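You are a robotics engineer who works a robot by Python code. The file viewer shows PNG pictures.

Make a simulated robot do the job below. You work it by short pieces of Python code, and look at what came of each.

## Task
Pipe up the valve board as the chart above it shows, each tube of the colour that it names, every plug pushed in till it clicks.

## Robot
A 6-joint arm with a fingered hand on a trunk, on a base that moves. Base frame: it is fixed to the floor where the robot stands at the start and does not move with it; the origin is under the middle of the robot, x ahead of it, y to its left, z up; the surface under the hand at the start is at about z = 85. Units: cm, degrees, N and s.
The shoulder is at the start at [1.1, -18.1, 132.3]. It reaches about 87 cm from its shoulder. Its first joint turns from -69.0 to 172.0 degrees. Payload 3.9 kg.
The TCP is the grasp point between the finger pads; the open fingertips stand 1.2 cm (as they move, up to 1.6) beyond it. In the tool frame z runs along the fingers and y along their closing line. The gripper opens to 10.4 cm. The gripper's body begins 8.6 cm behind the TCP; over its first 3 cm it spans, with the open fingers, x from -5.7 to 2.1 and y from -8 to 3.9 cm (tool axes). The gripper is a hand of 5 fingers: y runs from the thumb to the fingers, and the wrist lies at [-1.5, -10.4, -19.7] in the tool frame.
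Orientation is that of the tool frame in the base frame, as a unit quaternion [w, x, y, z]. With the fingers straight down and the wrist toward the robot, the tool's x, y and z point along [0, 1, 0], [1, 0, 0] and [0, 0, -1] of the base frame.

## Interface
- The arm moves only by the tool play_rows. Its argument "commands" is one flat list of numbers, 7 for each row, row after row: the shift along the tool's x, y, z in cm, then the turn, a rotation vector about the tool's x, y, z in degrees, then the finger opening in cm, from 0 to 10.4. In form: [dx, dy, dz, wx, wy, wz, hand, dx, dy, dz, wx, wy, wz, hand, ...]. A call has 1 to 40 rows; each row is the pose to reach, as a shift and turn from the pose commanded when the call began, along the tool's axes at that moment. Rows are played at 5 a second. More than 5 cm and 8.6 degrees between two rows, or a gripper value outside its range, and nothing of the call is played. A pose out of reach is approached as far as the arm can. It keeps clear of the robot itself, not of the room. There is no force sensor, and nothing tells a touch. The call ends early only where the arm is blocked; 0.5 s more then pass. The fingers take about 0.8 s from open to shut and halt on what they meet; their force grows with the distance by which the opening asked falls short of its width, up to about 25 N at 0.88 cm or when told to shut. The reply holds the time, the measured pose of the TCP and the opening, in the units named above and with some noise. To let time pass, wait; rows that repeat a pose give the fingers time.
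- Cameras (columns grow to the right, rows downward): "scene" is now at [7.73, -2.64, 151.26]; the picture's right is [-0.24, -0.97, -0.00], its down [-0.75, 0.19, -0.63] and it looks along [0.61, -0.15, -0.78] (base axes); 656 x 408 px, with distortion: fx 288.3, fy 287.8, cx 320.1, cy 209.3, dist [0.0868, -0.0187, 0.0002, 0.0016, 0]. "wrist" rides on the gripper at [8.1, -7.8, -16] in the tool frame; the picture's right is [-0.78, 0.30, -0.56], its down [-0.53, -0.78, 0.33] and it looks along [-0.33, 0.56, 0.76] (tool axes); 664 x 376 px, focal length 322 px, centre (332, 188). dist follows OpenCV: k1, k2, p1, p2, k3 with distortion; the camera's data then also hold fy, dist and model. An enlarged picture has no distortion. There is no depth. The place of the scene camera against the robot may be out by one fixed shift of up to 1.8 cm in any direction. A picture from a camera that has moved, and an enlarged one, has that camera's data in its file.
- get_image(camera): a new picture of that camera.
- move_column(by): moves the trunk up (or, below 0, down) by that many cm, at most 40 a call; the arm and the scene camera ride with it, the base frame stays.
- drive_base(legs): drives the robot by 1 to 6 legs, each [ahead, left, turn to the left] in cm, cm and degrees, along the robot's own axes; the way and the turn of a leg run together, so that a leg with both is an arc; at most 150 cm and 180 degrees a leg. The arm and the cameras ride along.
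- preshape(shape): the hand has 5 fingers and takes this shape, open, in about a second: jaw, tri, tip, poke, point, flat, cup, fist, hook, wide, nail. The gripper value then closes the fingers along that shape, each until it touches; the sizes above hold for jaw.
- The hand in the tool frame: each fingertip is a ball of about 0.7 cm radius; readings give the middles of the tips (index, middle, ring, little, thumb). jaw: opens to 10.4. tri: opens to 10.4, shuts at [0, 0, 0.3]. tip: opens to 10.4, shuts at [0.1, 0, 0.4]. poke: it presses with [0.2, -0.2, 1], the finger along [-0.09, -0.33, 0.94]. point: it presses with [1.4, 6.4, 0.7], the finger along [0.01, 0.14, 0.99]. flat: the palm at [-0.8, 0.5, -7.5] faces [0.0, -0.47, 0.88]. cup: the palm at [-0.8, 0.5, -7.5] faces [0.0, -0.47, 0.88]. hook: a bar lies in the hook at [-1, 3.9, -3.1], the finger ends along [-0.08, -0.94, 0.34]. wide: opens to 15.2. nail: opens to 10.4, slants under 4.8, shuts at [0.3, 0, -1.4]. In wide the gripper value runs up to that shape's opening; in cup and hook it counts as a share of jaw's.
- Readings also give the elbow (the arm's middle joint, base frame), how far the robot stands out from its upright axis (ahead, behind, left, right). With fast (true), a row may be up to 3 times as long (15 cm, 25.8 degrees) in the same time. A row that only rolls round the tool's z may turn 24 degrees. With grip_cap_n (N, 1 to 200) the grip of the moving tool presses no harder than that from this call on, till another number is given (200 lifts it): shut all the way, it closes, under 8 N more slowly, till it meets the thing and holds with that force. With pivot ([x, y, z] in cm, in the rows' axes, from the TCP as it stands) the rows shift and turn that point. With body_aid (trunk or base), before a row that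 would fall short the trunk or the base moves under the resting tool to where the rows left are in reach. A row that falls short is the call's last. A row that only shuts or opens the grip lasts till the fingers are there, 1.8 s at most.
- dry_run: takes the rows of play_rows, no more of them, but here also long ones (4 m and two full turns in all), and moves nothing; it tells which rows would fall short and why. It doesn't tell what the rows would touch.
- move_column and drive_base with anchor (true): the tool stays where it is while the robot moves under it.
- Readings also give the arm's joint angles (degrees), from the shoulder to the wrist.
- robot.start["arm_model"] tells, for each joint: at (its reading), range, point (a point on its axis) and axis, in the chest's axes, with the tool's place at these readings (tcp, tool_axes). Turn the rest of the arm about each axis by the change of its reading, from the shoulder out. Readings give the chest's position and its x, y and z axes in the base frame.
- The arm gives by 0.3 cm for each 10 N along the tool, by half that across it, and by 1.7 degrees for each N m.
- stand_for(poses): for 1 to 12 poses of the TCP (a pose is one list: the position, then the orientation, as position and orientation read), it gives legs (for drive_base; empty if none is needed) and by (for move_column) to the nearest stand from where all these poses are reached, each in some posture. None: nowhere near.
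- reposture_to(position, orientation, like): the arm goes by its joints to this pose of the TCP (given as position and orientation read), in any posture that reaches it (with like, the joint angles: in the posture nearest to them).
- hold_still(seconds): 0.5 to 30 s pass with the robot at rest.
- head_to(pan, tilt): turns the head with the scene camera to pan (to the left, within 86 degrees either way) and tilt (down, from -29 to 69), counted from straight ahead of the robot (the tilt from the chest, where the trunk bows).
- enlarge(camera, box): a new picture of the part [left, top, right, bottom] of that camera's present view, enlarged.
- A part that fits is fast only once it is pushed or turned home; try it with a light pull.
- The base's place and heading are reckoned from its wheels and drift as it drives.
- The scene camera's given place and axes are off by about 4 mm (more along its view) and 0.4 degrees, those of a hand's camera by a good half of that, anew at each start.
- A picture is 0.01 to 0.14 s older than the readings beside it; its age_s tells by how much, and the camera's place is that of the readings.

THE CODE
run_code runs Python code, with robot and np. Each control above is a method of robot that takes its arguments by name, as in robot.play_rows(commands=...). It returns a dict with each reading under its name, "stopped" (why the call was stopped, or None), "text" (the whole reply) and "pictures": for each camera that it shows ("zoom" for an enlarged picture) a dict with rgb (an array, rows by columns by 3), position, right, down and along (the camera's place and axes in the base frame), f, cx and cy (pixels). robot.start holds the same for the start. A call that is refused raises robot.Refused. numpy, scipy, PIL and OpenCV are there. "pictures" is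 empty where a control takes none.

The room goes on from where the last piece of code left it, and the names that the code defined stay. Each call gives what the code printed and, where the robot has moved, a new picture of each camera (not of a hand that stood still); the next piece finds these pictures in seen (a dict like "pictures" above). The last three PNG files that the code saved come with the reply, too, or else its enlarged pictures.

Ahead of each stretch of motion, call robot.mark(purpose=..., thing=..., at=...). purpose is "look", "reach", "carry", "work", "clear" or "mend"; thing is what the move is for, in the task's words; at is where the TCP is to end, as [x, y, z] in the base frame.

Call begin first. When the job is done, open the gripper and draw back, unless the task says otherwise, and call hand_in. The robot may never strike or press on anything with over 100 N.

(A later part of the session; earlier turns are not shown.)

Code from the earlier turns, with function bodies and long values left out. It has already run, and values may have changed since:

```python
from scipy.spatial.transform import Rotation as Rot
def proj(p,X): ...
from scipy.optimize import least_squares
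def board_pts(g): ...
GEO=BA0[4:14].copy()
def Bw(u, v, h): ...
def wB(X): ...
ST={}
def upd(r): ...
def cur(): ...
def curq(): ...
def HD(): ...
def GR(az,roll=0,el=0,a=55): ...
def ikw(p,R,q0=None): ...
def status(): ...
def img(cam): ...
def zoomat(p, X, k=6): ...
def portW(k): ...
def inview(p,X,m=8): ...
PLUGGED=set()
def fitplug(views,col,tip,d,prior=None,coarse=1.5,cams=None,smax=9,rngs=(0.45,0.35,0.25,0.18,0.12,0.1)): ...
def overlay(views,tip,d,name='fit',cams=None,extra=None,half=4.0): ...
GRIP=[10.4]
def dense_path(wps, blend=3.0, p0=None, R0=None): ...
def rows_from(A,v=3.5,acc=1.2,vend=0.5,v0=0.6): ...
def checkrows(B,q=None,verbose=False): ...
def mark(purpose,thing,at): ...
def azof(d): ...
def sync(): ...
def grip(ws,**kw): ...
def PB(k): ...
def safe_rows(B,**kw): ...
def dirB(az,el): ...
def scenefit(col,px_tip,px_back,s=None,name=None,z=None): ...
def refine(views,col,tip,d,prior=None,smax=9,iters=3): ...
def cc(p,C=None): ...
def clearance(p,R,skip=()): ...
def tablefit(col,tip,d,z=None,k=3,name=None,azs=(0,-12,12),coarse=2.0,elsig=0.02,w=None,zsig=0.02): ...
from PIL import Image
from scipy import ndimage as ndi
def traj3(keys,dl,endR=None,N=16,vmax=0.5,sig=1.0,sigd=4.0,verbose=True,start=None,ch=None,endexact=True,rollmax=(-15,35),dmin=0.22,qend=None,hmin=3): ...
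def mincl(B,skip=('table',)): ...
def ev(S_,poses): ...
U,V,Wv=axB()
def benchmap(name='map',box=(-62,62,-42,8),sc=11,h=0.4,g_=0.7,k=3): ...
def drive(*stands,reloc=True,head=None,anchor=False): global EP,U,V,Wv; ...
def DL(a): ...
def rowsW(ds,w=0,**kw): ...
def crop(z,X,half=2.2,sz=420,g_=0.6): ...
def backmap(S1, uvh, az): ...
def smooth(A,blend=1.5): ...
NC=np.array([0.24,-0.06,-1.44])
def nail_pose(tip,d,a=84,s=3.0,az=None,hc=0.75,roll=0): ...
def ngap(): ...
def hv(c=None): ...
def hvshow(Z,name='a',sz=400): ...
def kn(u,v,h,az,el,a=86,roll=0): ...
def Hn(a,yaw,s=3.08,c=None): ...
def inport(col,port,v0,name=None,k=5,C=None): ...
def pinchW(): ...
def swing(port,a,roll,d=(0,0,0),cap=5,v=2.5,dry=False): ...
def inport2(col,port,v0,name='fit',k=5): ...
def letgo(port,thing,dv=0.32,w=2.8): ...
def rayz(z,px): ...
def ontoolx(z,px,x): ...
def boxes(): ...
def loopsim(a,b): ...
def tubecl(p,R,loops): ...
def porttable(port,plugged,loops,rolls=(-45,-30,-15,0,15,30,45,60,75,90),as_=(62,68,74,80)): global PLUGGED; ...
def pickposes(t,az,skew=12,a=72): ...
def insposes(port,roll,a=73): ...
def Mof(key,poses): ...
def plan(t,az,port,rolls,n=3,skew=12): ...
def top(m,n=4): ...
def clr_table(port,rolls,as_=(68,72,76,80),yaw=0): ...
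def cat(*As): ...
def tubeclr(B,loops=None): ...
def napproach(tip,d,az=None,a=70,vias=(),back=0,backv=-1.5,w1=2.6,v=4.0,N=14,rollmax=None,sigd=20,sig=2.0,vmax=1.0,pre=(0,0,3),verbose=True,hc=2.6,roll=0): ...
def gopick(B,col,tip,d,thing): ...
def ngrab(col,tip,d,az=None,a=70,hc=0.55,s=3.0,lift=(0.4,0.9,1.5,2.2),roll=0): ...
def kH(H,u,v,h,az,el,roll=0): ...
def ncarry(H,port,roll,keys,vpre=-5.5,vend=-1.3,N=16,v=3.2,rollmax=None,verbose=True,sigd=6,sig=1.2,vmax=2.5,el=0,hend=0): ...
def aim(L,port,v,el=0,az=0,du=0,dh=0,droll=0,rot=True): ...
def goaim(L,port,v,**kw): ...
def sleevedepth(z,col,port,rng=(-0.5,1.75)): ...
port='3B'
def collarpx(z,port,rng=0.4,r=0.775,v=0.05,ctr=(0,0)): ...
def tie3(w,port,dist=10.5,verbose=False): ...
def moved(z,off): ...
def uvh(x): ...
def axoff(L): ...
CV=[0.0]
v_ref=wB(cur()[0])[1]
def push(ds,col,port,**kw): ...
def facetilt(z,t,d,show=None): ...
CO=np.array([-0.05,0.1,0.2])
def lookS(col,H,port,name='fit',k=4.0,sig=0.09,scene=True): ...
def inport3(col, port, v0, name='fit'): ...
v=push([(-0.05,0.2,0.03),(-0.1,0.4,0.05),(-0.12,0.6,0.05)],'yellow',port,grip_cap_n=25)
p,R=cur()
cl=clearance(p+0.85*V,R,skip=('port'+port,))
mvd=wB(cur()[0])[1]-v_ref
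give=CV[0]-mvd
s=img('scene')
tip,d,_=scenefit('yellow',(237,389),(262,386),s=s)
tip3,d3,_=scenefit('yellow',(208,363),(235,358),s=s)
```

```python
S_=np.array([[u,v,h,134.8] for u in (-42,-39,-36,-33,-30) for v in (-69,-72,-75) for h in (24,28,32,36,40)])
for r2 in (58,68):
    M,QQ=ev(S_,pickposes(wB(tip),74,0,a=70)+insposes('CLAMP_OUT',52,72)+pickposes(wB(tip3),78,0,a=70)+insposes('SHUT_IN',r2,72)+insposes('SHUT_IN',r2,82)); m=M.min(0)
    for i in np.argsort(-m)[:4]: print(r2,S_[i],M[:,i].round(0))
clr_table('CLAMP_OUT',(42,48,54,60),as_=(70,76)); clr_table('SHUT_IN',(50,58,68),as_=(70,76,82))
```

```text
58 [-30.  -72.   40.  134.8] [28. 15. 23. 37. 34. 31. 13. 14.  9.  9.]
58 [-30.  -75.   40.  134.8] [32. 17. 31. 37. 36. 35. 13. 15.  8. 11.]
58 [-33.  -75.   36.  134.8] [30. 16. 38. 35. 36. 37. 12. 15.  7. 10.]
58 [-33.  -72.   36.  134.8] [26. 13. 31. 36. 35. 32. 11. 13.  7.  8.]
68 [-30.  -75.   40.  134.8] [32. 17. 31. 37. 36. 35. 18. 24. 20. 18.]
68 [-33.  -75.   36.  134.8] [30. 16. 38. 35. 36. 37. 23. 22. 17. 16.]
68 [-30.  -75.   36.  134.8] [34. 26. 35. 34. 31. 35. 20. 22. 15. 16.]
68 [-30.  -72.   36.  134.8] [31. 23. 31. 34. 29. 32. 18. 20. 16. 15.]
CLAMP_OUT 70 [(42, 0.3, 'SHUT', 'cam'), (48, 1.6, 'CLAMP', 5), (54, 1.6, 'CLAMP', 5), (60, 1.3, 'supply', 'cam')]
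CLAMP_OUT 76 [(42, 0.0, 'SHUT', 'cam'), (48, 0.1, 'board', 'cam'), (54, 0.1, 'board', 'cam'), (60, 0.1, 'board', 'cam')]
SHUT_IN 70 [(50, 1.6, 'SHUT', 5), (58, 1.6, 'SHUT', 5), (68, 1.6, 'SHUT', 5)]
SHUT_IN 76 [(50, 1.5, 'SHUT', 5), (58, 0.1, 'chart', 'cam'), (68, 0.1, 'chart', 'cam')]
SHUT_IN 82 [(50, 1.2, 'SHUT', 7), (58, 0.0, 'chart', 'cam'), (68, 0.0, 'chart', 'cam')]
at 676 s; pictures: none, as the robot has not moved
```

```python
def nretreat(endB,az,a=70,back=3.0,backv=-2.2,vias=(),N=12,v=4.0,verbose=True,w=2.0,el=0,roll=0,sigd=15,sig=2.0):
    p,R=cur(); p1=p-back*R[:,2]+backv*V; A0=dense_path([(p1,R,GRIP[0])],blend=0); q1,_=ikw(p1,R,curq()); Re=GR(az,roll,el,a); dl=DL(a); r0=np.degrees(np.arcsin(-R[2,1]))
    A=traj3(list(vias)+[(Bw(*endB),Re@dl)],dl,endR=Re,N=N,sigd=sigd,sig=sig,rollmax=(min(-15,r0-3,roll-3),max(r0,roll,20)+5),vmax=0.0,verbose=verbose,start=q1,hmin=2)
    A=smooth(cat(A0,A)); B=rows_from(A,v=v,vend=0.6); B[:,7]=GRIP[0]
    if abs(w-GRIP[0])>0.3: B[4:,7]=w
    print(len(B),checkrows(B),mincl(B[3:]),'tubes',tubeclr(B)); return B
S1=(-30,-75,36); e,az=backmap(S1,(-15,-24,10),45); print(e,az)
B=nretreat(e,az,vias=[kn(9,-9,19,5,0,a=70)])
```

```text
[ 13.22 -16.21  10.  ] 27.307252403494907
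[ 3. -5. 13.] az 3 el 1 roll 45 [  7.  36. 109.  37. -95. 129.] det -0.68
[ 5. -7. 14.] az 5 el 2 roll 35 [  3.  37. 116.  29. -99. 128.] det -0.52
[ 7. -9. 16.] az 8 el 4 roll 26 [  -1.   38.  123.   21. -102.  126.] det -0.39
[  9. -11.  17.] az 11 el 5 roll 18 [  -6.   38.  127.   13. -103.  123.] det -0.32
[ 11. -13.  15.] az 15 el 4 roll 12 [ -12.   38.  128.    6. -100.  118.] det -0.31
[ 12. -15.  13.] az 20 el 3 roll 6 [-18.  36. 127.  -1. -93. 112.] det -0.34
[ 13. -16.  10.] az 27 el 0 roll 0 [-24.  35. 125.  -8. -85. 107.] det -0.37
11 {'margin': 12.2, 'maxstep': 7.3, 'arm_clear': 22.1, 'q': array([-24.,  35., 125.,  -8., -85., 107.])} (5.7, 'port3B', 0) tubes [6.0, 6.6, 7.7, 8.7, 9.6, 9.7, 8.3, 7.0, 6.3, 6.0, 5.9]
at 676 s; pictures: none, as the robot has not moved
```

```python
mark('clear','yellow tube plug in valve 3 B',B[-1,:3]); safe_rows(B)
mark('reach','free plug of the yellow tube from valve 3 B',Bw(-15,-24,10)); drive(S1,head=(-36,44)); status()
tip,d,sc=tablefit('yellow',Bw(-21.39,-25.55,0.75),dirB(73.6,0),name='fit',k=3.5); benchmap()
```

```text
11 rows; err uvh [0.26 0.06 0.08] ang 0.16 w 2.17 tcp [ 13.48 -16.15  10.08]
shift [ 0.04 -0.22] -0.19 n 13 res 0.02
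stand [-29.8  -75.01  35.9  134.85]
t 683.2 tcp B [-15.22 -23.82   9.94] q [-23.7  34.7 125.1  -8.5 -85.1 106.3] w 2.2 stand [-29.8  -75.01  35.9  134.85]
plug [-21.48 -25.71   0.74] az 73.1 el -0.6 score 1.0
at 683 s; pictures: scene, wrist, fit.png, map.png
```

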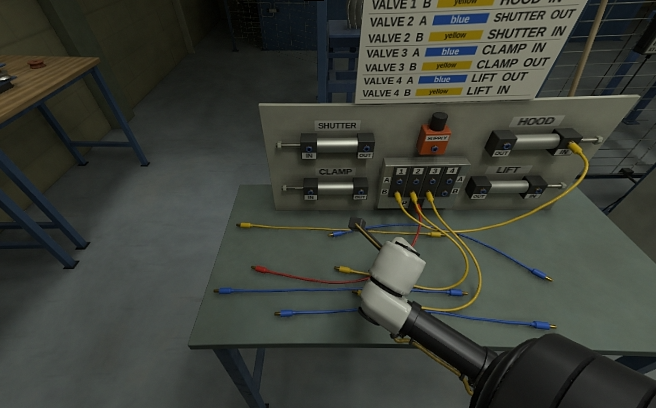

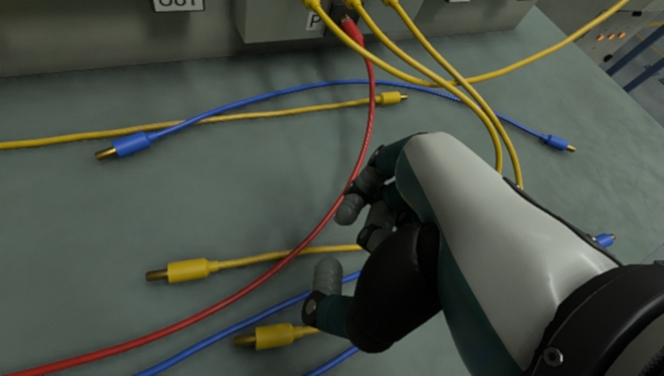

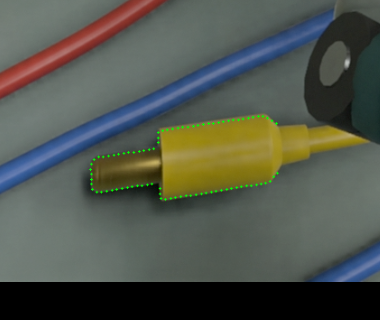

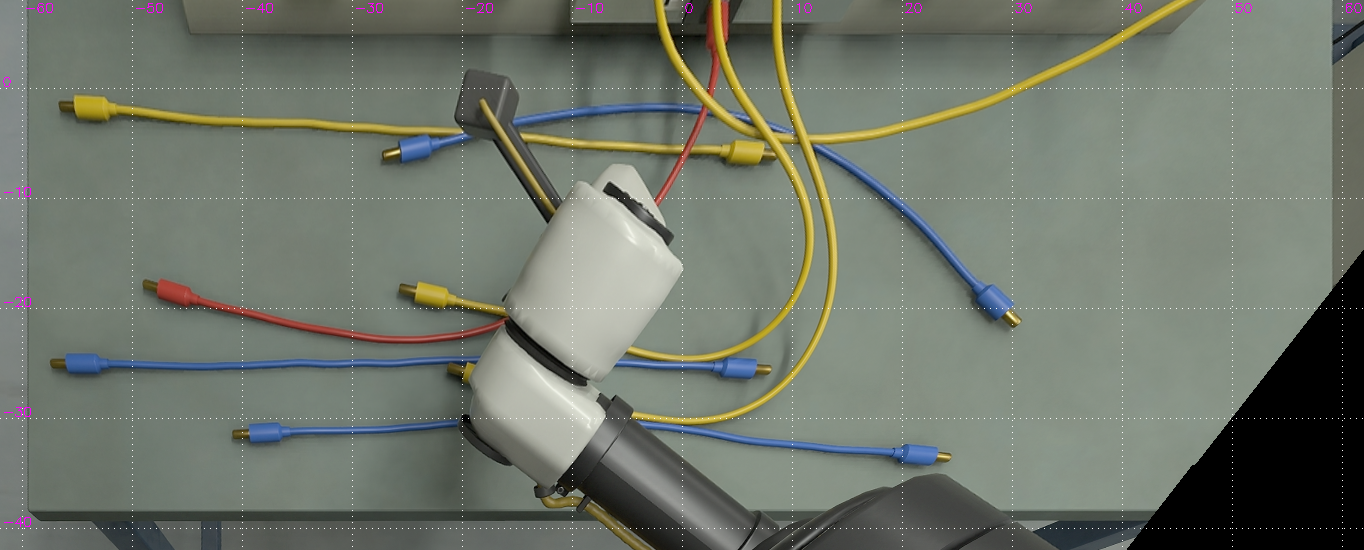

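```python
def ngrab(col,tip,d,az=None,a=70,hc=0.58,s=3.0,lift=(0.4,0.9,1.5,2.2),roll=0,side=(0,0)):
    p,R=cur(); pg,Rg=nail_pose(tip,d,a=a,az=az,hc=hc,s=s,roll=roll); w=GRIP[0]; rv=np.degrees(Rot.from_matrix(R.T@Rg).as_rotvec()); h0=p[2]-pg[2]; y=Rg[:,1]
    if np.linalg.norm(rv)<1.5: rv*=0
    P1=pg+side[0]*y+[0,0,max(0.7*h0,min(h0,1.3))]; n=max(1,int(np.ceil(max(np.linalg.norm(rv)/8,np.linalg.norm(P1-p)/1.5))))
    rows=[[*(R.T@(P1-p)*i/n),*(rv*i/n),w] for i in range(1,n+1)]
    seq=[(side[0],0.6),(side[1],0.15),(side[1],0)] if side[0]==side[1] else [(side[0],0.85),(0.3*side[0]+0.7*side[1],0.7),(side[1],0.4),(side[1],0.1),(side[1],0)]
    rows+=[[*(R.T@(pg+s_*y+[0,0,h_]-p)),*rv,w] for s_,h_ in seq]; rows+=[rows[-1][:6]+[0]]
    upd(robot.play_rows(commands=[float(x) for row in rows for x in row],grip_cap_n=5)); GRIP[0]=0; Z=[hv()]
    grip([0],grip_cap_n=11); Z.append(hv())
    if lift and Z[-1]['gap'][0]>2.3: rowsW([(0,0,h) for h in lift],grip_cap_n=14); Z.append(hv())
    hvshow(Z); return Z
B=napproach(tip,d,a=70,w1=GRIP[0],hc=2.8,verbose=False,N=10); tip,d,sc=gopick(B,'yellow',tip,d,'free plug of the yellow tube from valve 3 B')
```

```text
8 {'margin': 19.5, 'maxstep': 6.8, 'arm_clear': 19.4, 'q': array([-29.,  28., 114.,  -7., -53.,  84.])} (16.8, 'port1B', 6) tubes 16.6
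8 rows; err uvh [ 0.28 -0.04  0.08] ang 0.23 w 2.2 tcp [-18.56 -26.49   1.44]
plug [-21.31 -25.68   0.72] az 73.2 el -1.4 score 0.76
at 685 s; pictures: scene, wrist, fit.png
```

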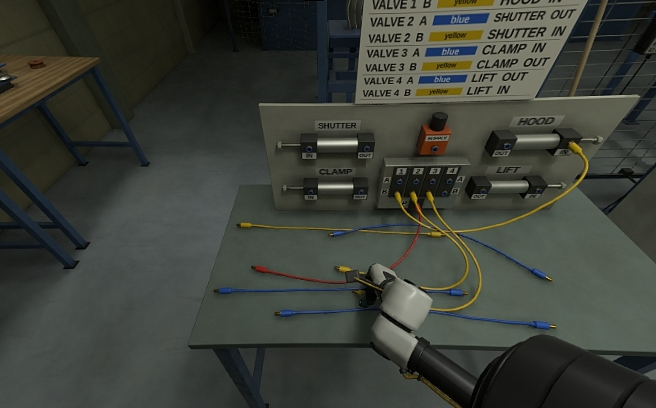

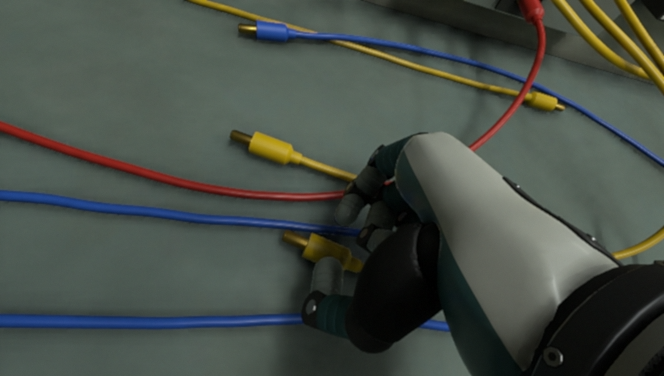

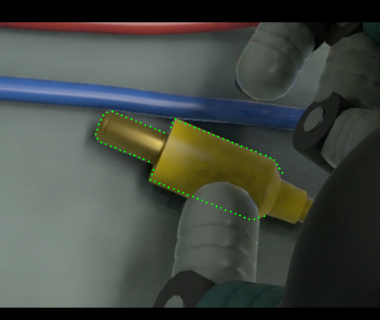

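```python
Z=ngrab('yellow',tip,d,a=70,side=(-0.25,-0.7))
def lookH(col,H,name='fit'):
    w=sync(); p,R=cur(); Cw,C=pinchW(); Cw=Cw+R@CO; tipw=p+R@H[0]; dw=R@H[1]; z=zoomat(w,tipw-1.8*dw,4.5); PH=[]
    def pr(t,dd):
        e=(t-Cw)-((t-Cw)@dd)*dd; return [*(e/0.07),((t-Cw)@dd-2.97)/0.25]+([(np.degrees(np.arcsin(dd@PH[1]))-PH[0])/0.25] if PH else [])
    t_,d_,_=fitplug([z],col,tipw,dw,prior=pr,coarse=0.7,smax=4.6); t_,d_,info=refine([z],col,t_,d_,pr,smax=4.6,iters=2); ph,nph,ry=facetilt(zoomat(w,t_-1.6*d_,6),t_,d_)
    if ph is not None and nph>=40: PH[:]=[ph,ry]; t_,d_,info=refine([z],col,t_,d_,pr,smax=4.6,iters=3)
    tl,dl=R.T@(t_-p),R.T@d_
    if name: overlay([z],t_,d_,name,half=3.2)
    print('t',ST['clock'],'s',round((tl-C)@dl,2),'a',round(np.degrees(np.arctan2(dl[0],dl[2])),1),'yaw',round(np.degrees(np.arcsin(dl[1])),1),'pts',int((np.abs(info['rr'])<0.04).sum()),'face',None if ph is None else round(ph,1),nph,'gap',ngap()[0]); return (tl,dl)
NC2=np.array([0.28,-0.05,-1.22]); H=lookH('yellow',Hn(71,0,s=3.0,c=NC2))
```

```text
688.9 [ 2.81  0.22 -1.58 -1.57  0.29  0.33] 1.73 hc 0.83
689.7 [ 2.49  0.17 -1.55 -1.69  0.31  0.36] 1.51 hc 0.81
690.9 [ 2.47  0.15 -1.41 -1.64  0.32  0.27] 1.31 hc 2.7
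t 690.9 s 3.03 a 71.1 yaw 1.0 pts 58 face 3.6 73 gap 2.47
at 691 s; pictures: scene, wrist, a.png, fit.png
```

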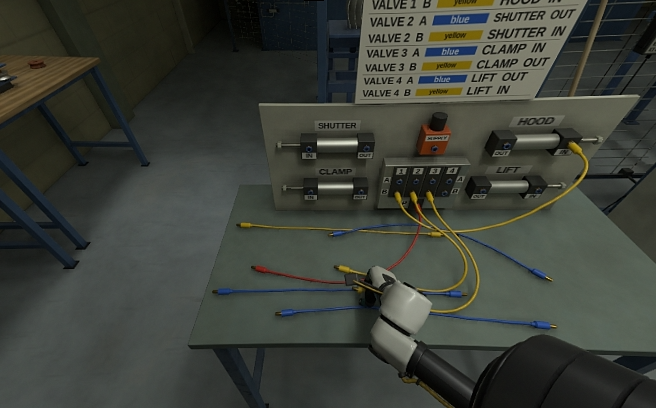

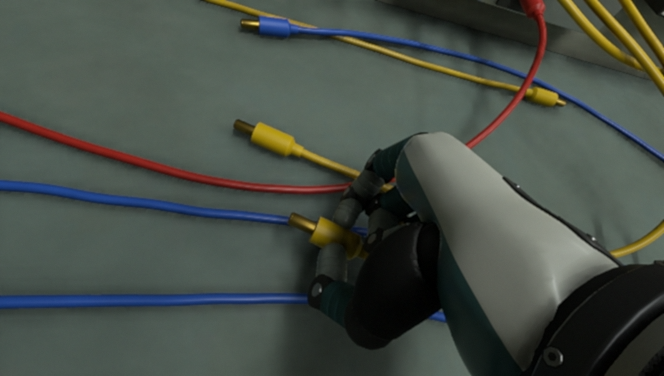

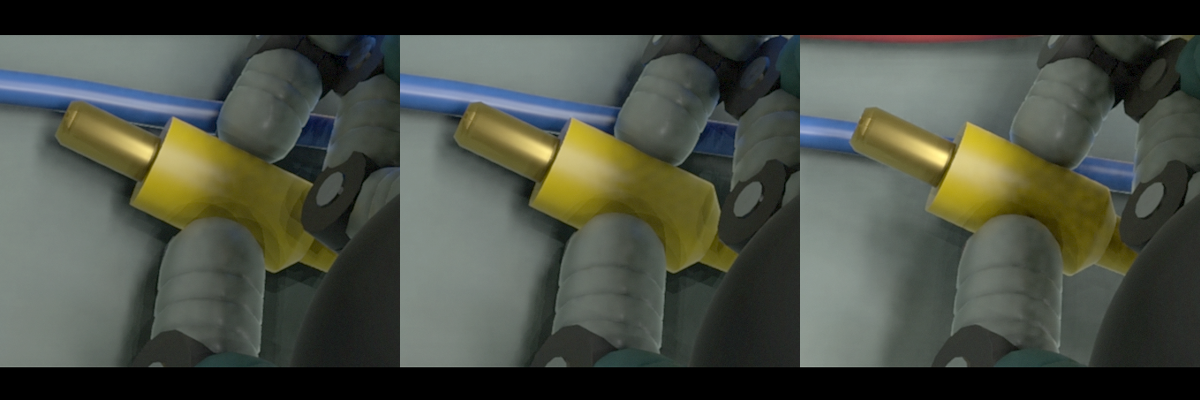

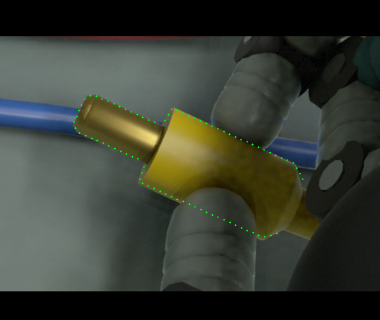

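```python
def Nat(u,v,hc,az,a=70,el=0,roll=0):
    R=GR(az,roll,el,a); return Bw(u,v,hc)-R@NC,R
wps=[(*Nat(-17.6,-20,3.4,62),0),(*Nat(-17,-13.5,2.6,48),0),(*Nat(-17,-13.2,1.2,47),0)]
B=rows_from(dense_path(wps,blend=1.5),v=2.6,vend=0.3); print(len(B),checkrows(B),mincl(B))
mark('mend','free plug of the yellow tube from valve 3 B',wps[-1][0]); safe_rows(B,grip_cap_n=8); Z=[hv()]
h0=wB(pinchW()[0])[2]; hc0=wB(cur()[0]+cur()[1]@NC)[2]; rowsW([(0,0,(0.5-hc0)*f_) for f_ in (0.6,1,1)],grip_cap_n=3); Z.append(hv())
grip([0],grip_cap_n=11); rowsW([(0,0,h) for h in (0.4,0.9,1.5,2.2)],grip_cap_n=14); Z.append(hv()); hvshow(Z); H=lookH('yellow',H)
```

```text
8 {'margin': 30.9, 'maxstep': 5.1, 'arm_clear': 17.8, 'q': array([ -2.,  24.,  87., -13., -63.,  95.])} (9.6, 'port1B', 6)
8 rows; err uvh [-0.05 -0.05  0.19] ang 0.19 w 1.3 tcp [-17.21 -13.02  -0.05]
693.5 [ 2.47  0.15 -1.41 -1.64  0.32  0.27] 1.3 hc 1.26
695.0 [ 2.58  0.09 -1.5  -1.52  0.3   0.23] 1.41 hc 0.72
697.4 [ 2.52  0.13 -1.47 -1.65  0.38  0.25] 1.27 hc 2.73
t 697.4 s 3.07 a 68.0 yaw 1.9 pts 61 face 0.3 71 gap 2.52
at 698 s; pictures: scene, wrist, a.png, fit.png
```

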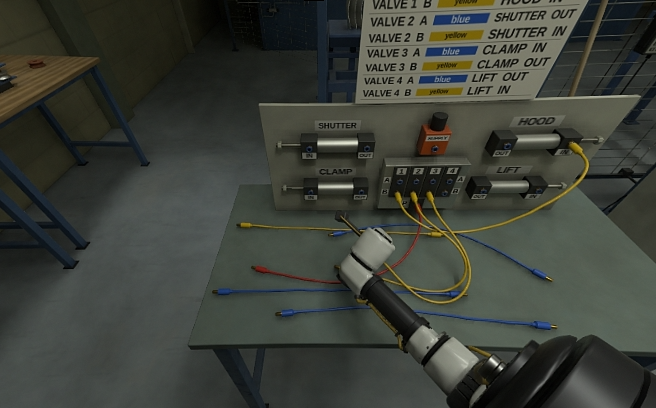

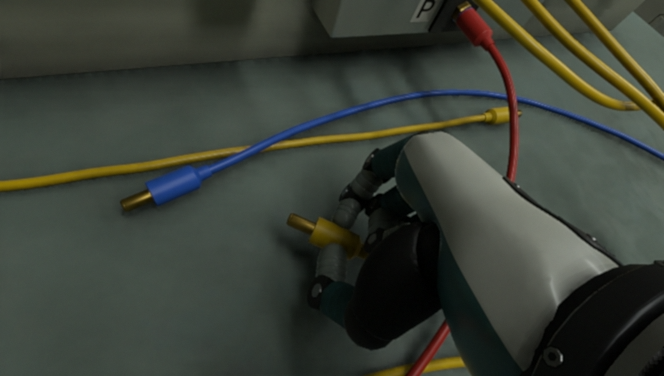

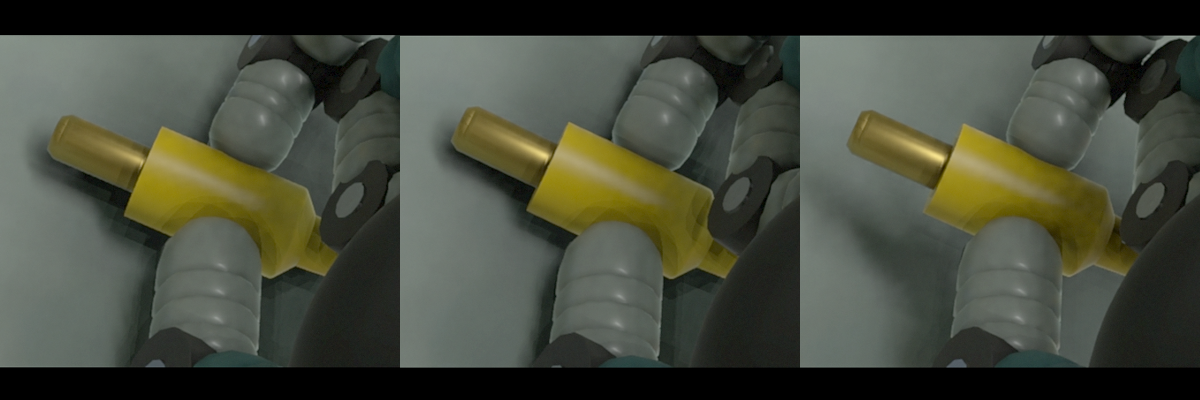

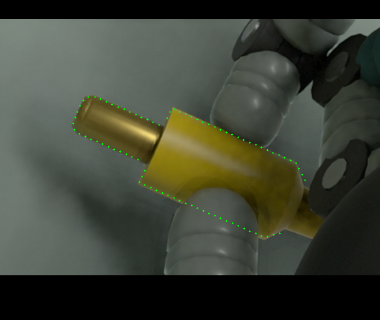

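```python
port='CLAMP_OUT'
B,A=ncarry(H,port,52,[kH(H,-18,-10,8,22,0,20)],hend=-0.5,N=10,verbose=False,vend=-0.9)
assert checkrows(B)['margin']>5 and mincl(B,skip=('table','port'+port))[0]>0.5
mark('carry','yellow tube from valve 3 B to CLAMP OUT',B[-1,:3]); safe_rows(B,grip_cap_n=16); print(ngap())
L=lookS('yellow',H,port)
```

```text
16 {'margin': 28.5, 'maxstep': 6.0, 'arm_clear': 19.8, 'q': array([ 14.,  45.,  83.,  45., -77., 136.])} (2.9, 'port1B', 7) tubes 3.9
16 rows; err uvh [0.12 0.14 0.01] ang 0.35 w 1.22 tcp [-18.54  -3.53  11.78]
[ 2.57  0.16 -1.44 -1.65  0.3   0.25]
t 701.2 s 3.04 a 69.4 yaw 1.8 pts [63, 18] REL [-0.05 -0.78  0.11] az -0.7 el 0.7 gap 2.57 
   mono [-0.09 -0.77  0.03] face 1.6 73 (sil 10.4 ) axoff [-0.03 -0.03  0.07] off [0. 0. 0.] []
at 701 s; pictures: scene, wrist, fit.png
```

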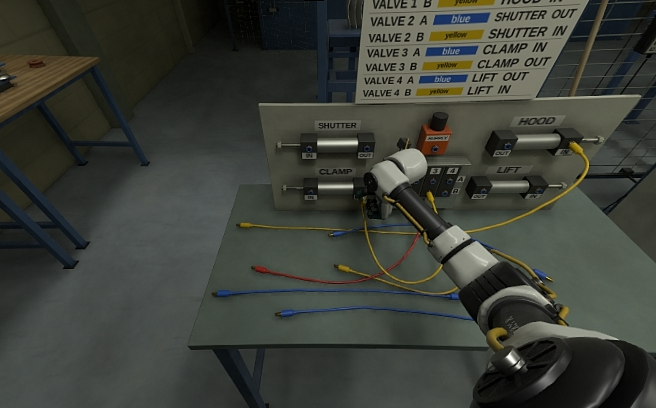

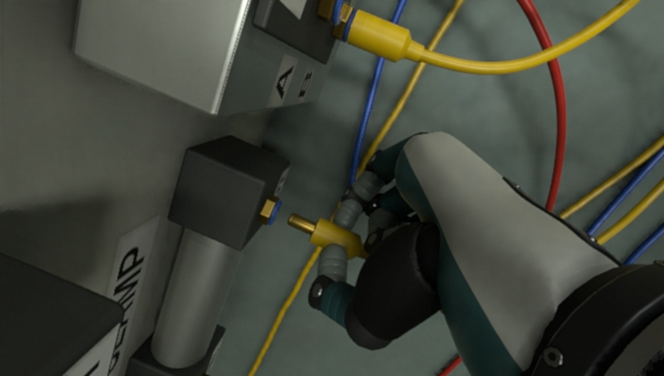

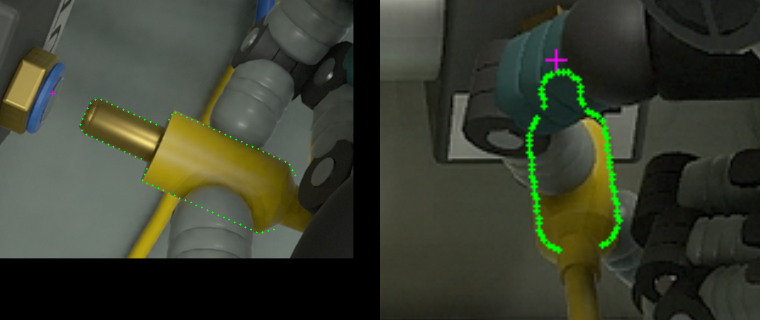

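```python
w=sync(); z=zoomat(w,portW(port),6); px,s_,sc=collarpx(z,port); print((px-proj(cc(z),portW(port)+0.05*V))/sc,s_)
for r_ in (0.74,0.76,0.775,0.79):
    for v_ in (0.03,0.06,0.1): px,s_,sc=collarpx(z,port,r=r_,v=v_); print(r_,v_,((px-proj(cc(z),portW(port)+v_*V))/sc).round(2),round(s_,2))
im=z['rgb'].astype(np.float32); bl=np.clip((ndi.gaussian_filter((im[...,2]-im[...,0])/(im.sum(2)+30),0.8)-0.04)/0.08,0,1)
zb=dict(z); zb['rgb']=np.repeat((255*bl).astype(np.uint8)[...,None],3,2); Image.fromarray(np.hstack([crop(z,portW(port),half=1.3,sz=420),crop(zb,portW(port),half=1.3,sz=420)])).save('a.png')
```

```text
[-0.02  0.13] 0.6355412498734466
0.74 0.03 [-0.03  0.14] 0.59
0.74 0.06 [0.   0.14] 0.59
0.74 0.1 [0.03 0.16] 0.58
0.76 0.03 [-0.03  0.12] 0.62
0.76 0.06 [-0.01  0.14] 0.62
0.76 0.1 [0.03 0.16] 0.61
0.775 0.03 [-0.04  0.13] 0.63
0.775 0.06 [-0.01  0.14] 0.62
0.775 0.1 [0.02 0.16] 0.63
0.79 0.03 [-0.04  0.12] 0.65
0.79 0.06 [-0.02  0.14] 0.64
0.79 0.1 [0.02 0.15] 0.64
at 701 s; pictures: a.png
```

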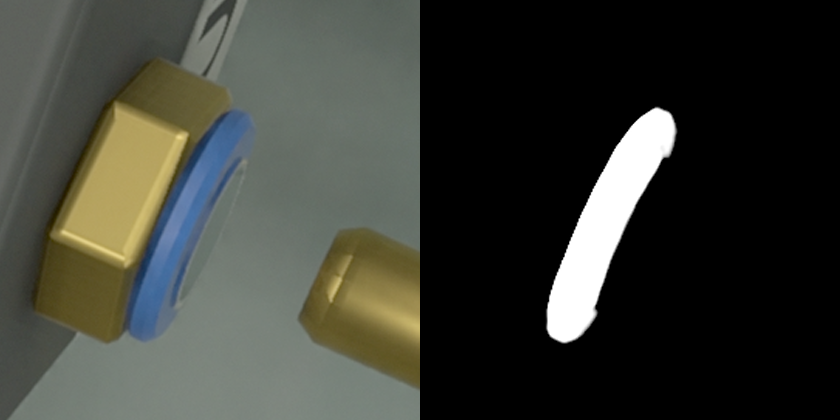

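```python
def tie3(w,port,dist=10.5,verbose=False):
    ob=[]; X0=portW(port); single=len(port)>2
    for k in board_pts(GEO):
        X=portW(k)
        if k in PLUGGED or np.linalg.norm(X-X0)>dist or not inview(w,X,22): continue
        z=zoomat(w,X,6); px,s_,sc=collarpx(z,k)
        if s_>(0.52 if single else 0.68): ob.append((z,X+0.05*V,px,sc,k,s_))
    if not ob: return np.zeros(3),[]
    def f(x):
        r=[]
        for z,X,px,sc,k,s_ in ob: r+=list((proj(cc(z),X-x)-px)/sc/(0.035 if k==port else 0.05))
        return np.r_[r,x/0.2]
    s=least_squares(f,np.zeros(3),loss='soft_l1' if len(ob)<3 else 'cauchy',f_scale=1.5); res_=np.linalg.norm(s.fun[:-3].reshape(-1,2),axis=1)
    return s.x,[(o[4],round(o[5],2),round(float(r),1)) for o,r in zip(ob,res_)]
L=lookS('yellow',H,port)
```

```text
t 701.2 s 3.05 a 69.3 yaw 1.7 pts [65, 23] REL [-0.02 -0.74 -0.1 ] az -0.6 el 0.8 gap 2.57 
   mono [ 0.02 -0.74 -0.01] face 1.6 73 (sil 10.6 ) axoff [-0.09  0.06  0.22] off [ 0.11  0.03 -0.05] [('CLAMP_OUT', 0.63, 0.1)]
at 701 s; pictures: fit.png
```

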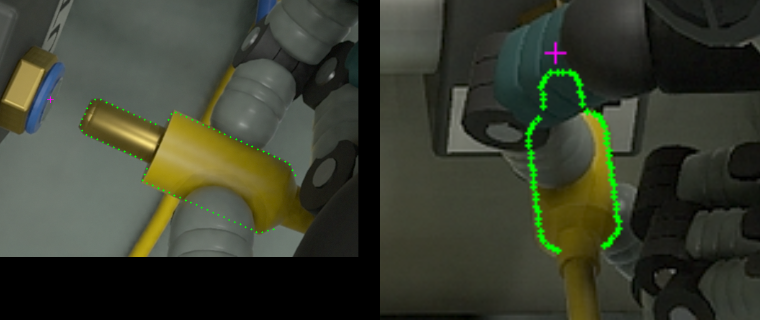

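```python
def startpush():
    global v_ref,Z
    CV[0]=0.0; sync(); v_ref=wB(cur()[0])[1]; Z=[]
startpush(); mark('work','yellow tube plug into CLAMP OUT',cur()[0]+2.3*V)
v=push([(0.01,0.35,0.07),(0.01,0.65,0.07),(0.01,0.9,0.07),(0.01,1.1,0.07)],'yellow',port)
if v>0.12: L=inport3('yellow',port,v)
```

```text
t 702.9 depth (0.35, 0.99) off [ 0.04  0.03 -0.02] 1 cmd 1.1 moved 1.09 pinch [ 0.09 -2.71  0.18] [ 2.57  0.16 -1.44 -1.65  0.3   0.25]
   depth 0.34 az -0.2 el -0.7 a 67.8 pts 58 face -0.3 73 pinch [-0.   -2.68 -0.02]
at 703 s; pictures: scene, wrist, a.png, fit.png
```

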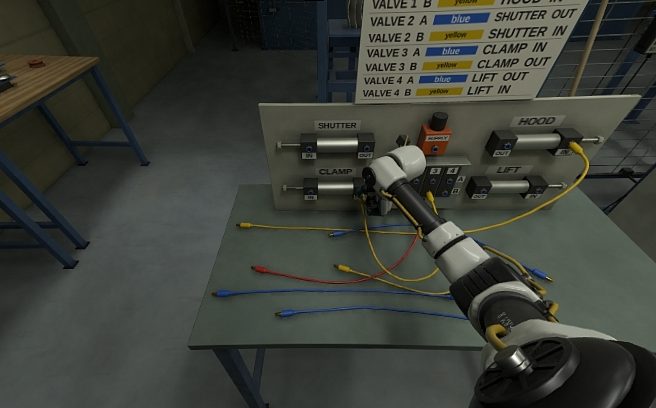

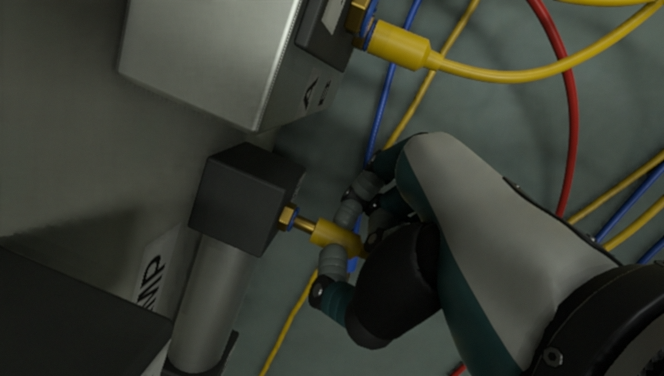

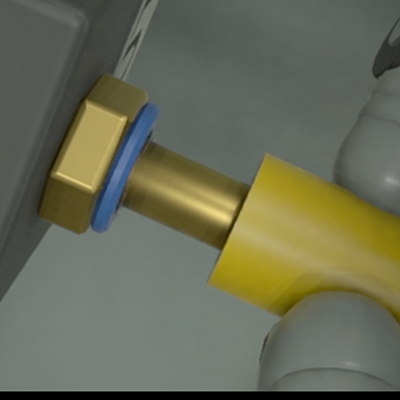

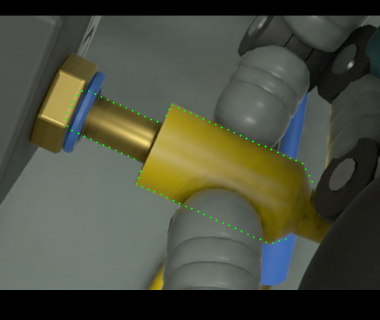

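```python
def givenow(): return CV[0]-(wB(cur()[0])[1]-v_ref)
def ramp(du,dv,dh,step=0.3):
    n=max(1,int(np.ceil(abs(dv)/step))); return [(du*min(1,2*i/n),dv*i/n,dh*min(1,2*i/n)) for i in range(1,n+1)]
def finish(col,port,L,home=1.57,pull=0.22):
    v=L['rel'][1]
    for it in range(3):
        if v>0.8: break
        s=(L['H'][0]-pinchW()[1])@L['H'][1]-0.4*v; du,dh=s*(L['d']@U),s*L['d'][2]; g_=givenow()
        v=push(ramp(du,max(0.92-v+0.15-g_,0.05) if it==0 or g_<0.2 else 0.0,dh) if it==0 else [(du/2,-0.08,dh/2),(du,-0.08,dh),(du,0.3-g_,dh)],col,port,grip_cap_n=25); L=inport3(col,port,v,name=None)
    if v<=0.8: print('still at the stop'); return L,False
    p,R=cur(); cl=clearance(p+(1.65-v)*V,R,skip=('port'+port,)); print(cl)
    if cl[0][0]<=0: print('no room'); return L,False
    s=(L['H'][0]-pinchW()[1])@L['H'][1]-0.4*v; du,dh=0.6*s*(L['d']@U),0.6*s*L['d'][2]; m0=wB(cur()[0])[1]
    v2=push(ramp(du,home-v+0.78-givenow(),dh),col,port,grip_cap_n=25); adv=wB(cur()[0])[1]-m0; print('advance',round(adv,2),'of',round(home-v,2),'give',round(givenow(),2))
    if adv<home-v-0.12 and v2<home-0.12: print('not home yet'); return L,False
    v3=push(ramp(-du*0.5,-(givenow()+pull+0.08),-dh*0.5,step=0.42),col,port); print('pull give',round(givenow(),2)); return L,True
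L,ok=finish('yellow',port,L)
```

```text
t 704.1 depth (0.93, 0.98) off [ 0.1   0.07 -0.04] 1 cmd 1.82 moved 1.71 pinch [ 0.13 -2.08  0.11] [ 2.45  0.21 -1.44 -1.54  0.3   0.14]
   depth 0.92 az 1.7 el -0.8 a 66.3 pts 48 face -0.9 72 pinch [ 0.04 -2.05 -0.09]
[(1.5, 'CLAMP', 5), (2.3, 'manifold', 6)]
t 705.7 depth (1.6, 0.95) off [-0.    0.09  0.  ] 1 cmd 3.13 moved 2.47 pinch [ 0.14 -1.35  0.19] [ 2.47  0.2  -1.44 -1.48  0.3   0.02]
advance 0.76 of 0.64 give 0.66
t 706.6 depth (1.61, 0.99) off [ 0.12  0.09 -0.06] 1 cmd 2.17 moved 2.32 pinch [ 0.2  -1.39  0.18] [ 2.38  0.25 -1.44 -1.62  0.3   0.3 ]
pull give -0.15
at 707 s; pictures: scene, wrist, a.png
```

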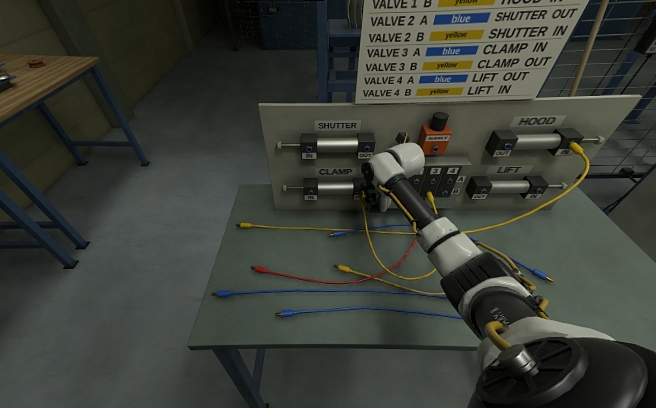

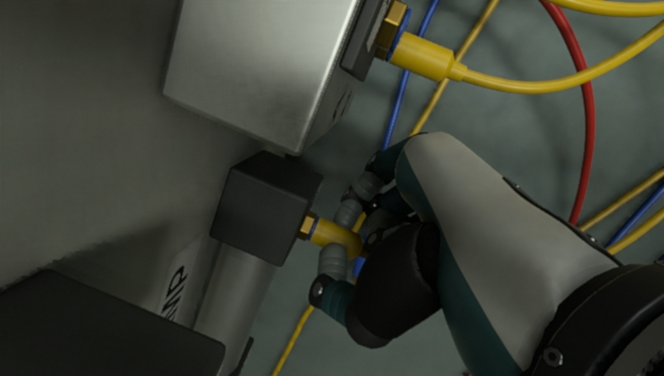

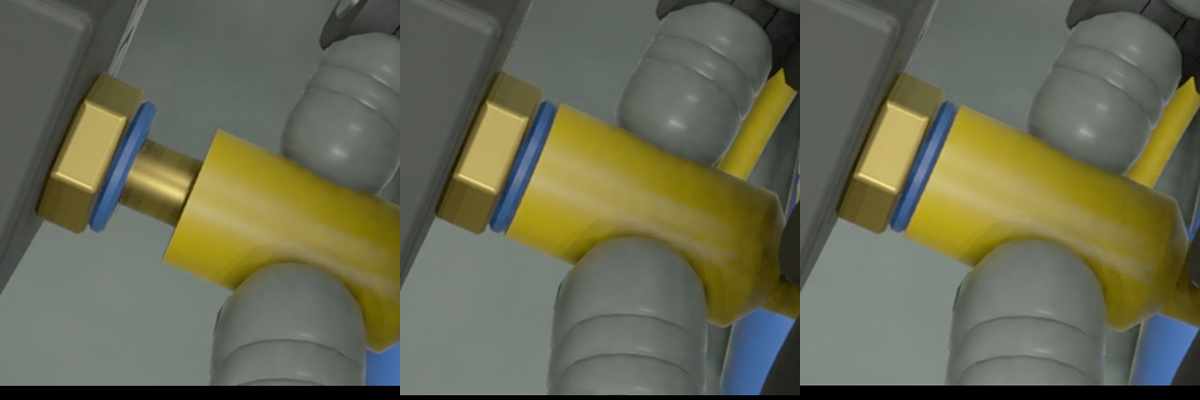

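```python
letgo(port,'yellow tube plug in CLAMP OUT',dv=0.15,w=2.4)
s=img('scene'); tip,d,sc=tablefit('yellow',Bw(-25.78,-18.5,0.75),dirB(77.7,0),k=6,w=s,coarse=1.2,name='fit'); benchmap(box=(-62,30,-42,8))
B=napproach(tip,d,a=70,vias=[kn(-16,-9,19,10,0,a=70),kn(-24,-17,12,55,0,a=70)],back=3.0,backv=-2.0,w1=GRIP[0],hc=2.8,sigd=12,sig=1.5); print(tubeclr(B))
```

```text
plug [-25.82 -17.57   0.78] az 69.7 el 0.8 score 0.72
[-17.  -4.  14.] az 0 el 3 roll 52 [ 10.  51.  88.  51. -76. 139.] det -0.71
[-16.  -8.  16.] az 9 el 2 roll 38 [  6.  53.  99.  44. -87. 136.] det -0.57
[-16. -11.  17.] az 18 el 1 roll 28 [  3.  53. 108.  37. -94. 131.] det -0.45
[-17. -14.  15.] az 27 el 1 roll 22 [ -0.  49. 112.  29. -95. 123.] det -0.43
[-19. -16.  14.] az 37 el 2 roll 18 [ -4.  44. 115.  21. -92. 112.] det -0.46
[-21. -17.  12.] az 49 el 3 roll 13 [ -7.  38. 116.  13. -86. 100.] det -0.52
[-22. -18.   8.] az 60 el 3 roll 7 [ -9.  31. 113.   4. -76.  87.] det -0.62
[-23. -18.   4.] az 70 el 0 roll 0 [-10.  24. 107.  -4. -64.  75.] det -0.73
16 {'margin': 19.4, 'maxstep': 8.3, 'arm_clear': 19.3, 'q': array([-10.,  21., 102.,  -6., -58.,  75.])} (4.3, 'portCLAMP_OUT', 4) tubes 1.2
[0.6, 1.7, 3.1, 4.5, 6.1, 7.2, 7.2, 6.6, 5.8, 5.3, 4.7, 3.9, 3.4, 2.7, 1.6, 1.2]
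at 708 s; pictures: scene, wrist, fit.png, map.png
```

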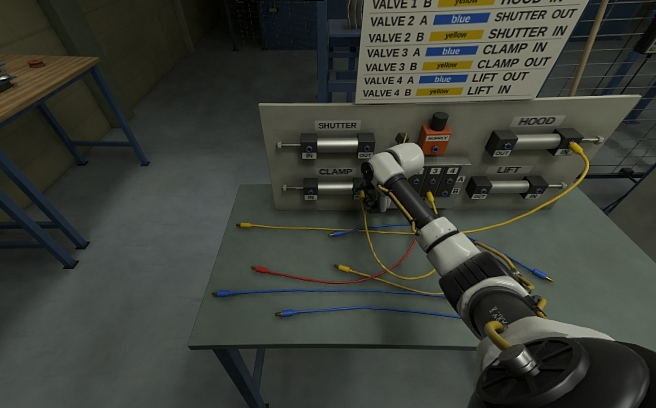

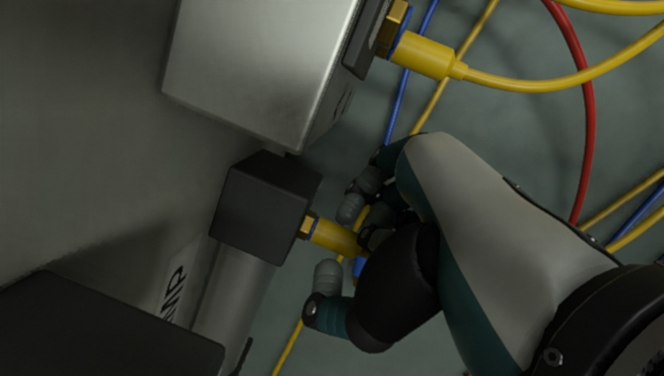

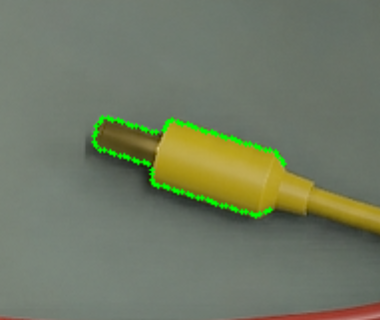

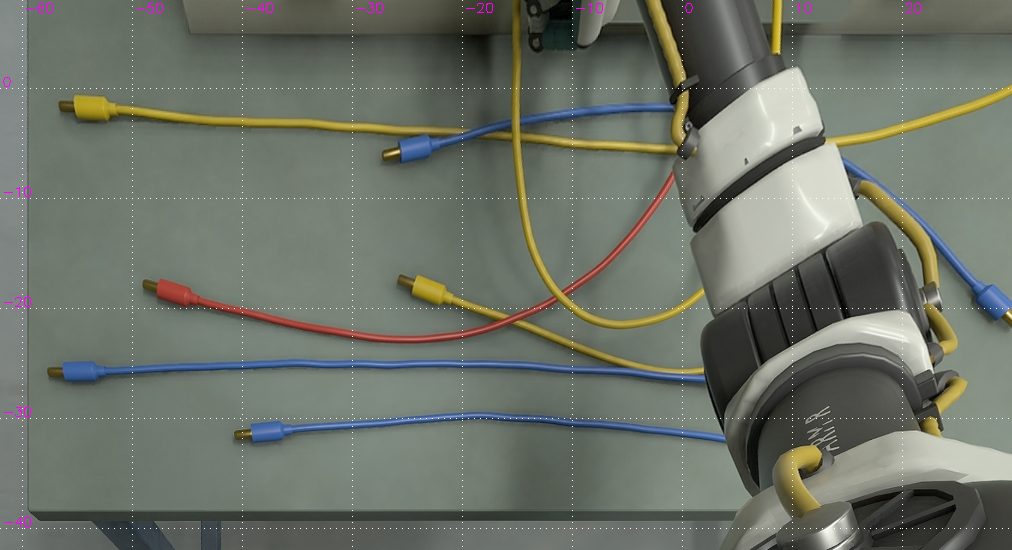

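```python
tip,d,sc=gopick(B,'yellow',tip,d,'free plug of the yellow tube from valve 2 B'); assert sc>0.6
Z=ngrab('yellow',tip,d,a=70,side=(0.3,0.8)); H=lookH('yellow',Hn(70,0,s=3.0,c=NC2))
```

```text
16 rows; err uvh [ 0.41  0.2  -0.22] ang 0.31 w 2.43 tcp [-22.83 -18.25   1.14]
plug [-25.88 -17.55   0.8 ] az 70.9 el 1.3 score 0.76
715.2 [ 2.76 -0.51 -1.3  -1.46  0.39  0.34] 1.2 hc 0.79
716.1 [ 2.63 -0.28 -1.31 -1.49  0.25  0.33] 0.71 hc 0.82
717.5 [ 2.49 -0.2  -1.21 -1.55  0.22  0.3 ] 0.68 hc 2.81
t 717.5 s 3.05 a 69.8 yaw 3.3 pts 55 face 1.4 73 gap 2.49
at 718 s; pictures: scene, wrist, a.png, fit.png
```

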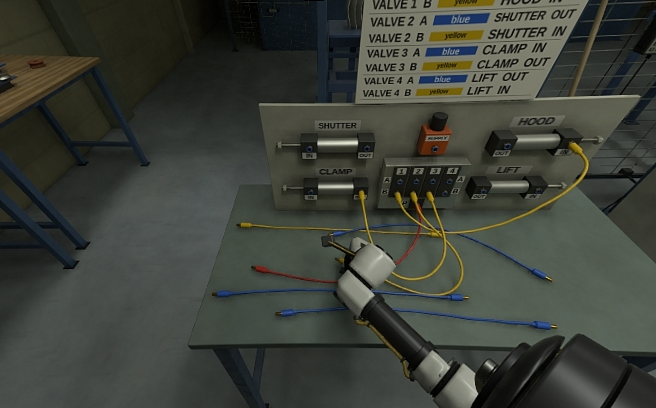

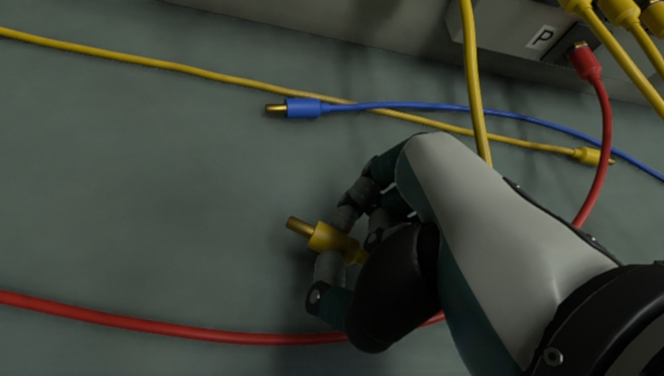

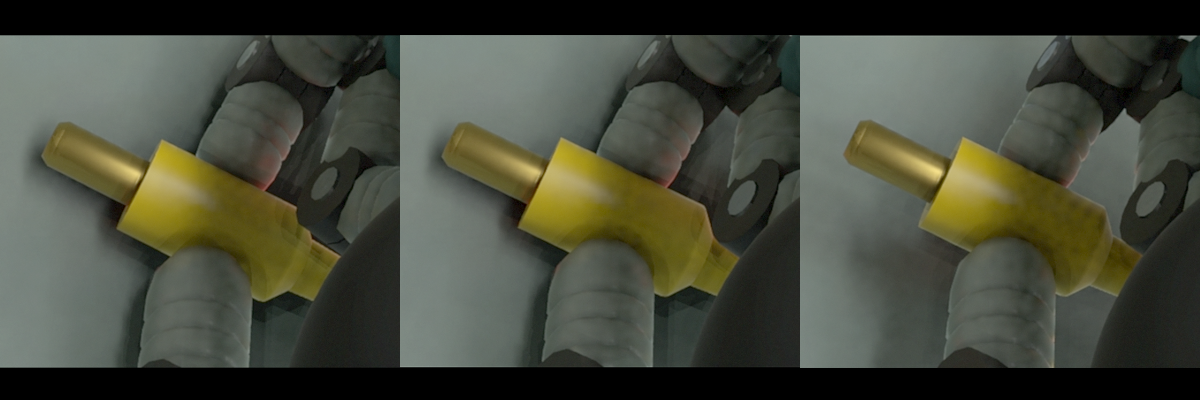

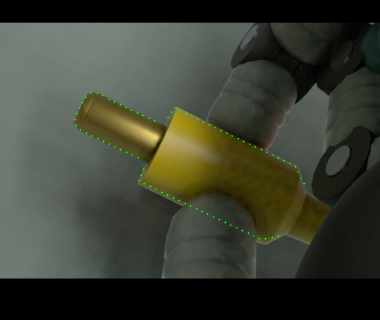

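```python
port='SHUT_IN'; H=Hn(72,1,s=3.05,c=NC2)
B,A=ncarry(H,port,68,[kH(H,-36,-13,6,50,0,5),kH(H,-37,-12,15,22,6,30),kH(H,-34,-9,24,5,4,55)],hend=0,N=14,verbose=True,vend=-1.0,vpre=-4.5)
assert checkrows(B)['margin']>5 and mincl(B,skip=('table','port'+port))[0]>0.5
mark('carry','yellow tube from valve 2 B to SHUTTER IN',B[-1,:3]); safe_rows(B,grip_cap_n=18); print(ngap())
L=lookS('yellow',H,port)
```

```text
[-23. -18.   1.] az 69 el 2 roll 0 [-10.  22. 101.  -6. -58.  75.] det -0.8
[-28. -16.   3.] az 59 el 5 roll 13 [  2.  18.  97.   2. -72.  79.] det -1.02
[-33. -16.   5.] az 49 el 5 roll 26 [ 11.  16.  94.  10. -83.  87.] det -1.14
[-35. -15.   9.] az 37 el 5 roll 37 [ 16.  18.  95.  18. -91. 101.] det -1.11
[-36. -15.  13.] az 25 el 5 roll 47 [ 18.  21. 100.  26. -96. 117.] det -0.99
[-36. -13.  18.] az 15 el 4 roll 54 [ 20.  26. 104.  34. -98. 132.] det -0.85
[-35. -11.  23.] az 7 el 3 roll 60 [ 23.  33. 105.  43. -98. 143.] det -0.79
[-34.  -7.  27.] az 0 el 0 roll 68 [ 28.  39. 101.  52. -94. 152.] det -0.8
20 {'margin': 16.6, 'maxstep': 7.9, 'arm_clear': 19.5, 'q': array([ 34.,  36.,  90.,  49., -94., 145.])} (4.3, 'chart', 'cam') tubes 1.0
20 rows; err uvh [0.09 0.33 0.02] ang 0.2 w 0.6 tcp [-33.47  -3.6   26.98]
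[ 2.41 -0.17 -1.21 -1.53  0.22  0.25]
t 722.7 s 3.03 a 70.6 yaw -4.5 pts [58, 22] REL [ 0.01 -0.59  0.36] az 3.3 el 4.5 gap 2.41 
   mono [-0.07 -0.6   0.28] face 5.3 73 (sil 12.1 ) axoff [ 0.01  0.07 -0.02] off [ 0.14  0.11 -0.12] [('SHUT_IN', 0.99, 0.2)]
at 724 s; pictures: scene, wrist, fit.png
```

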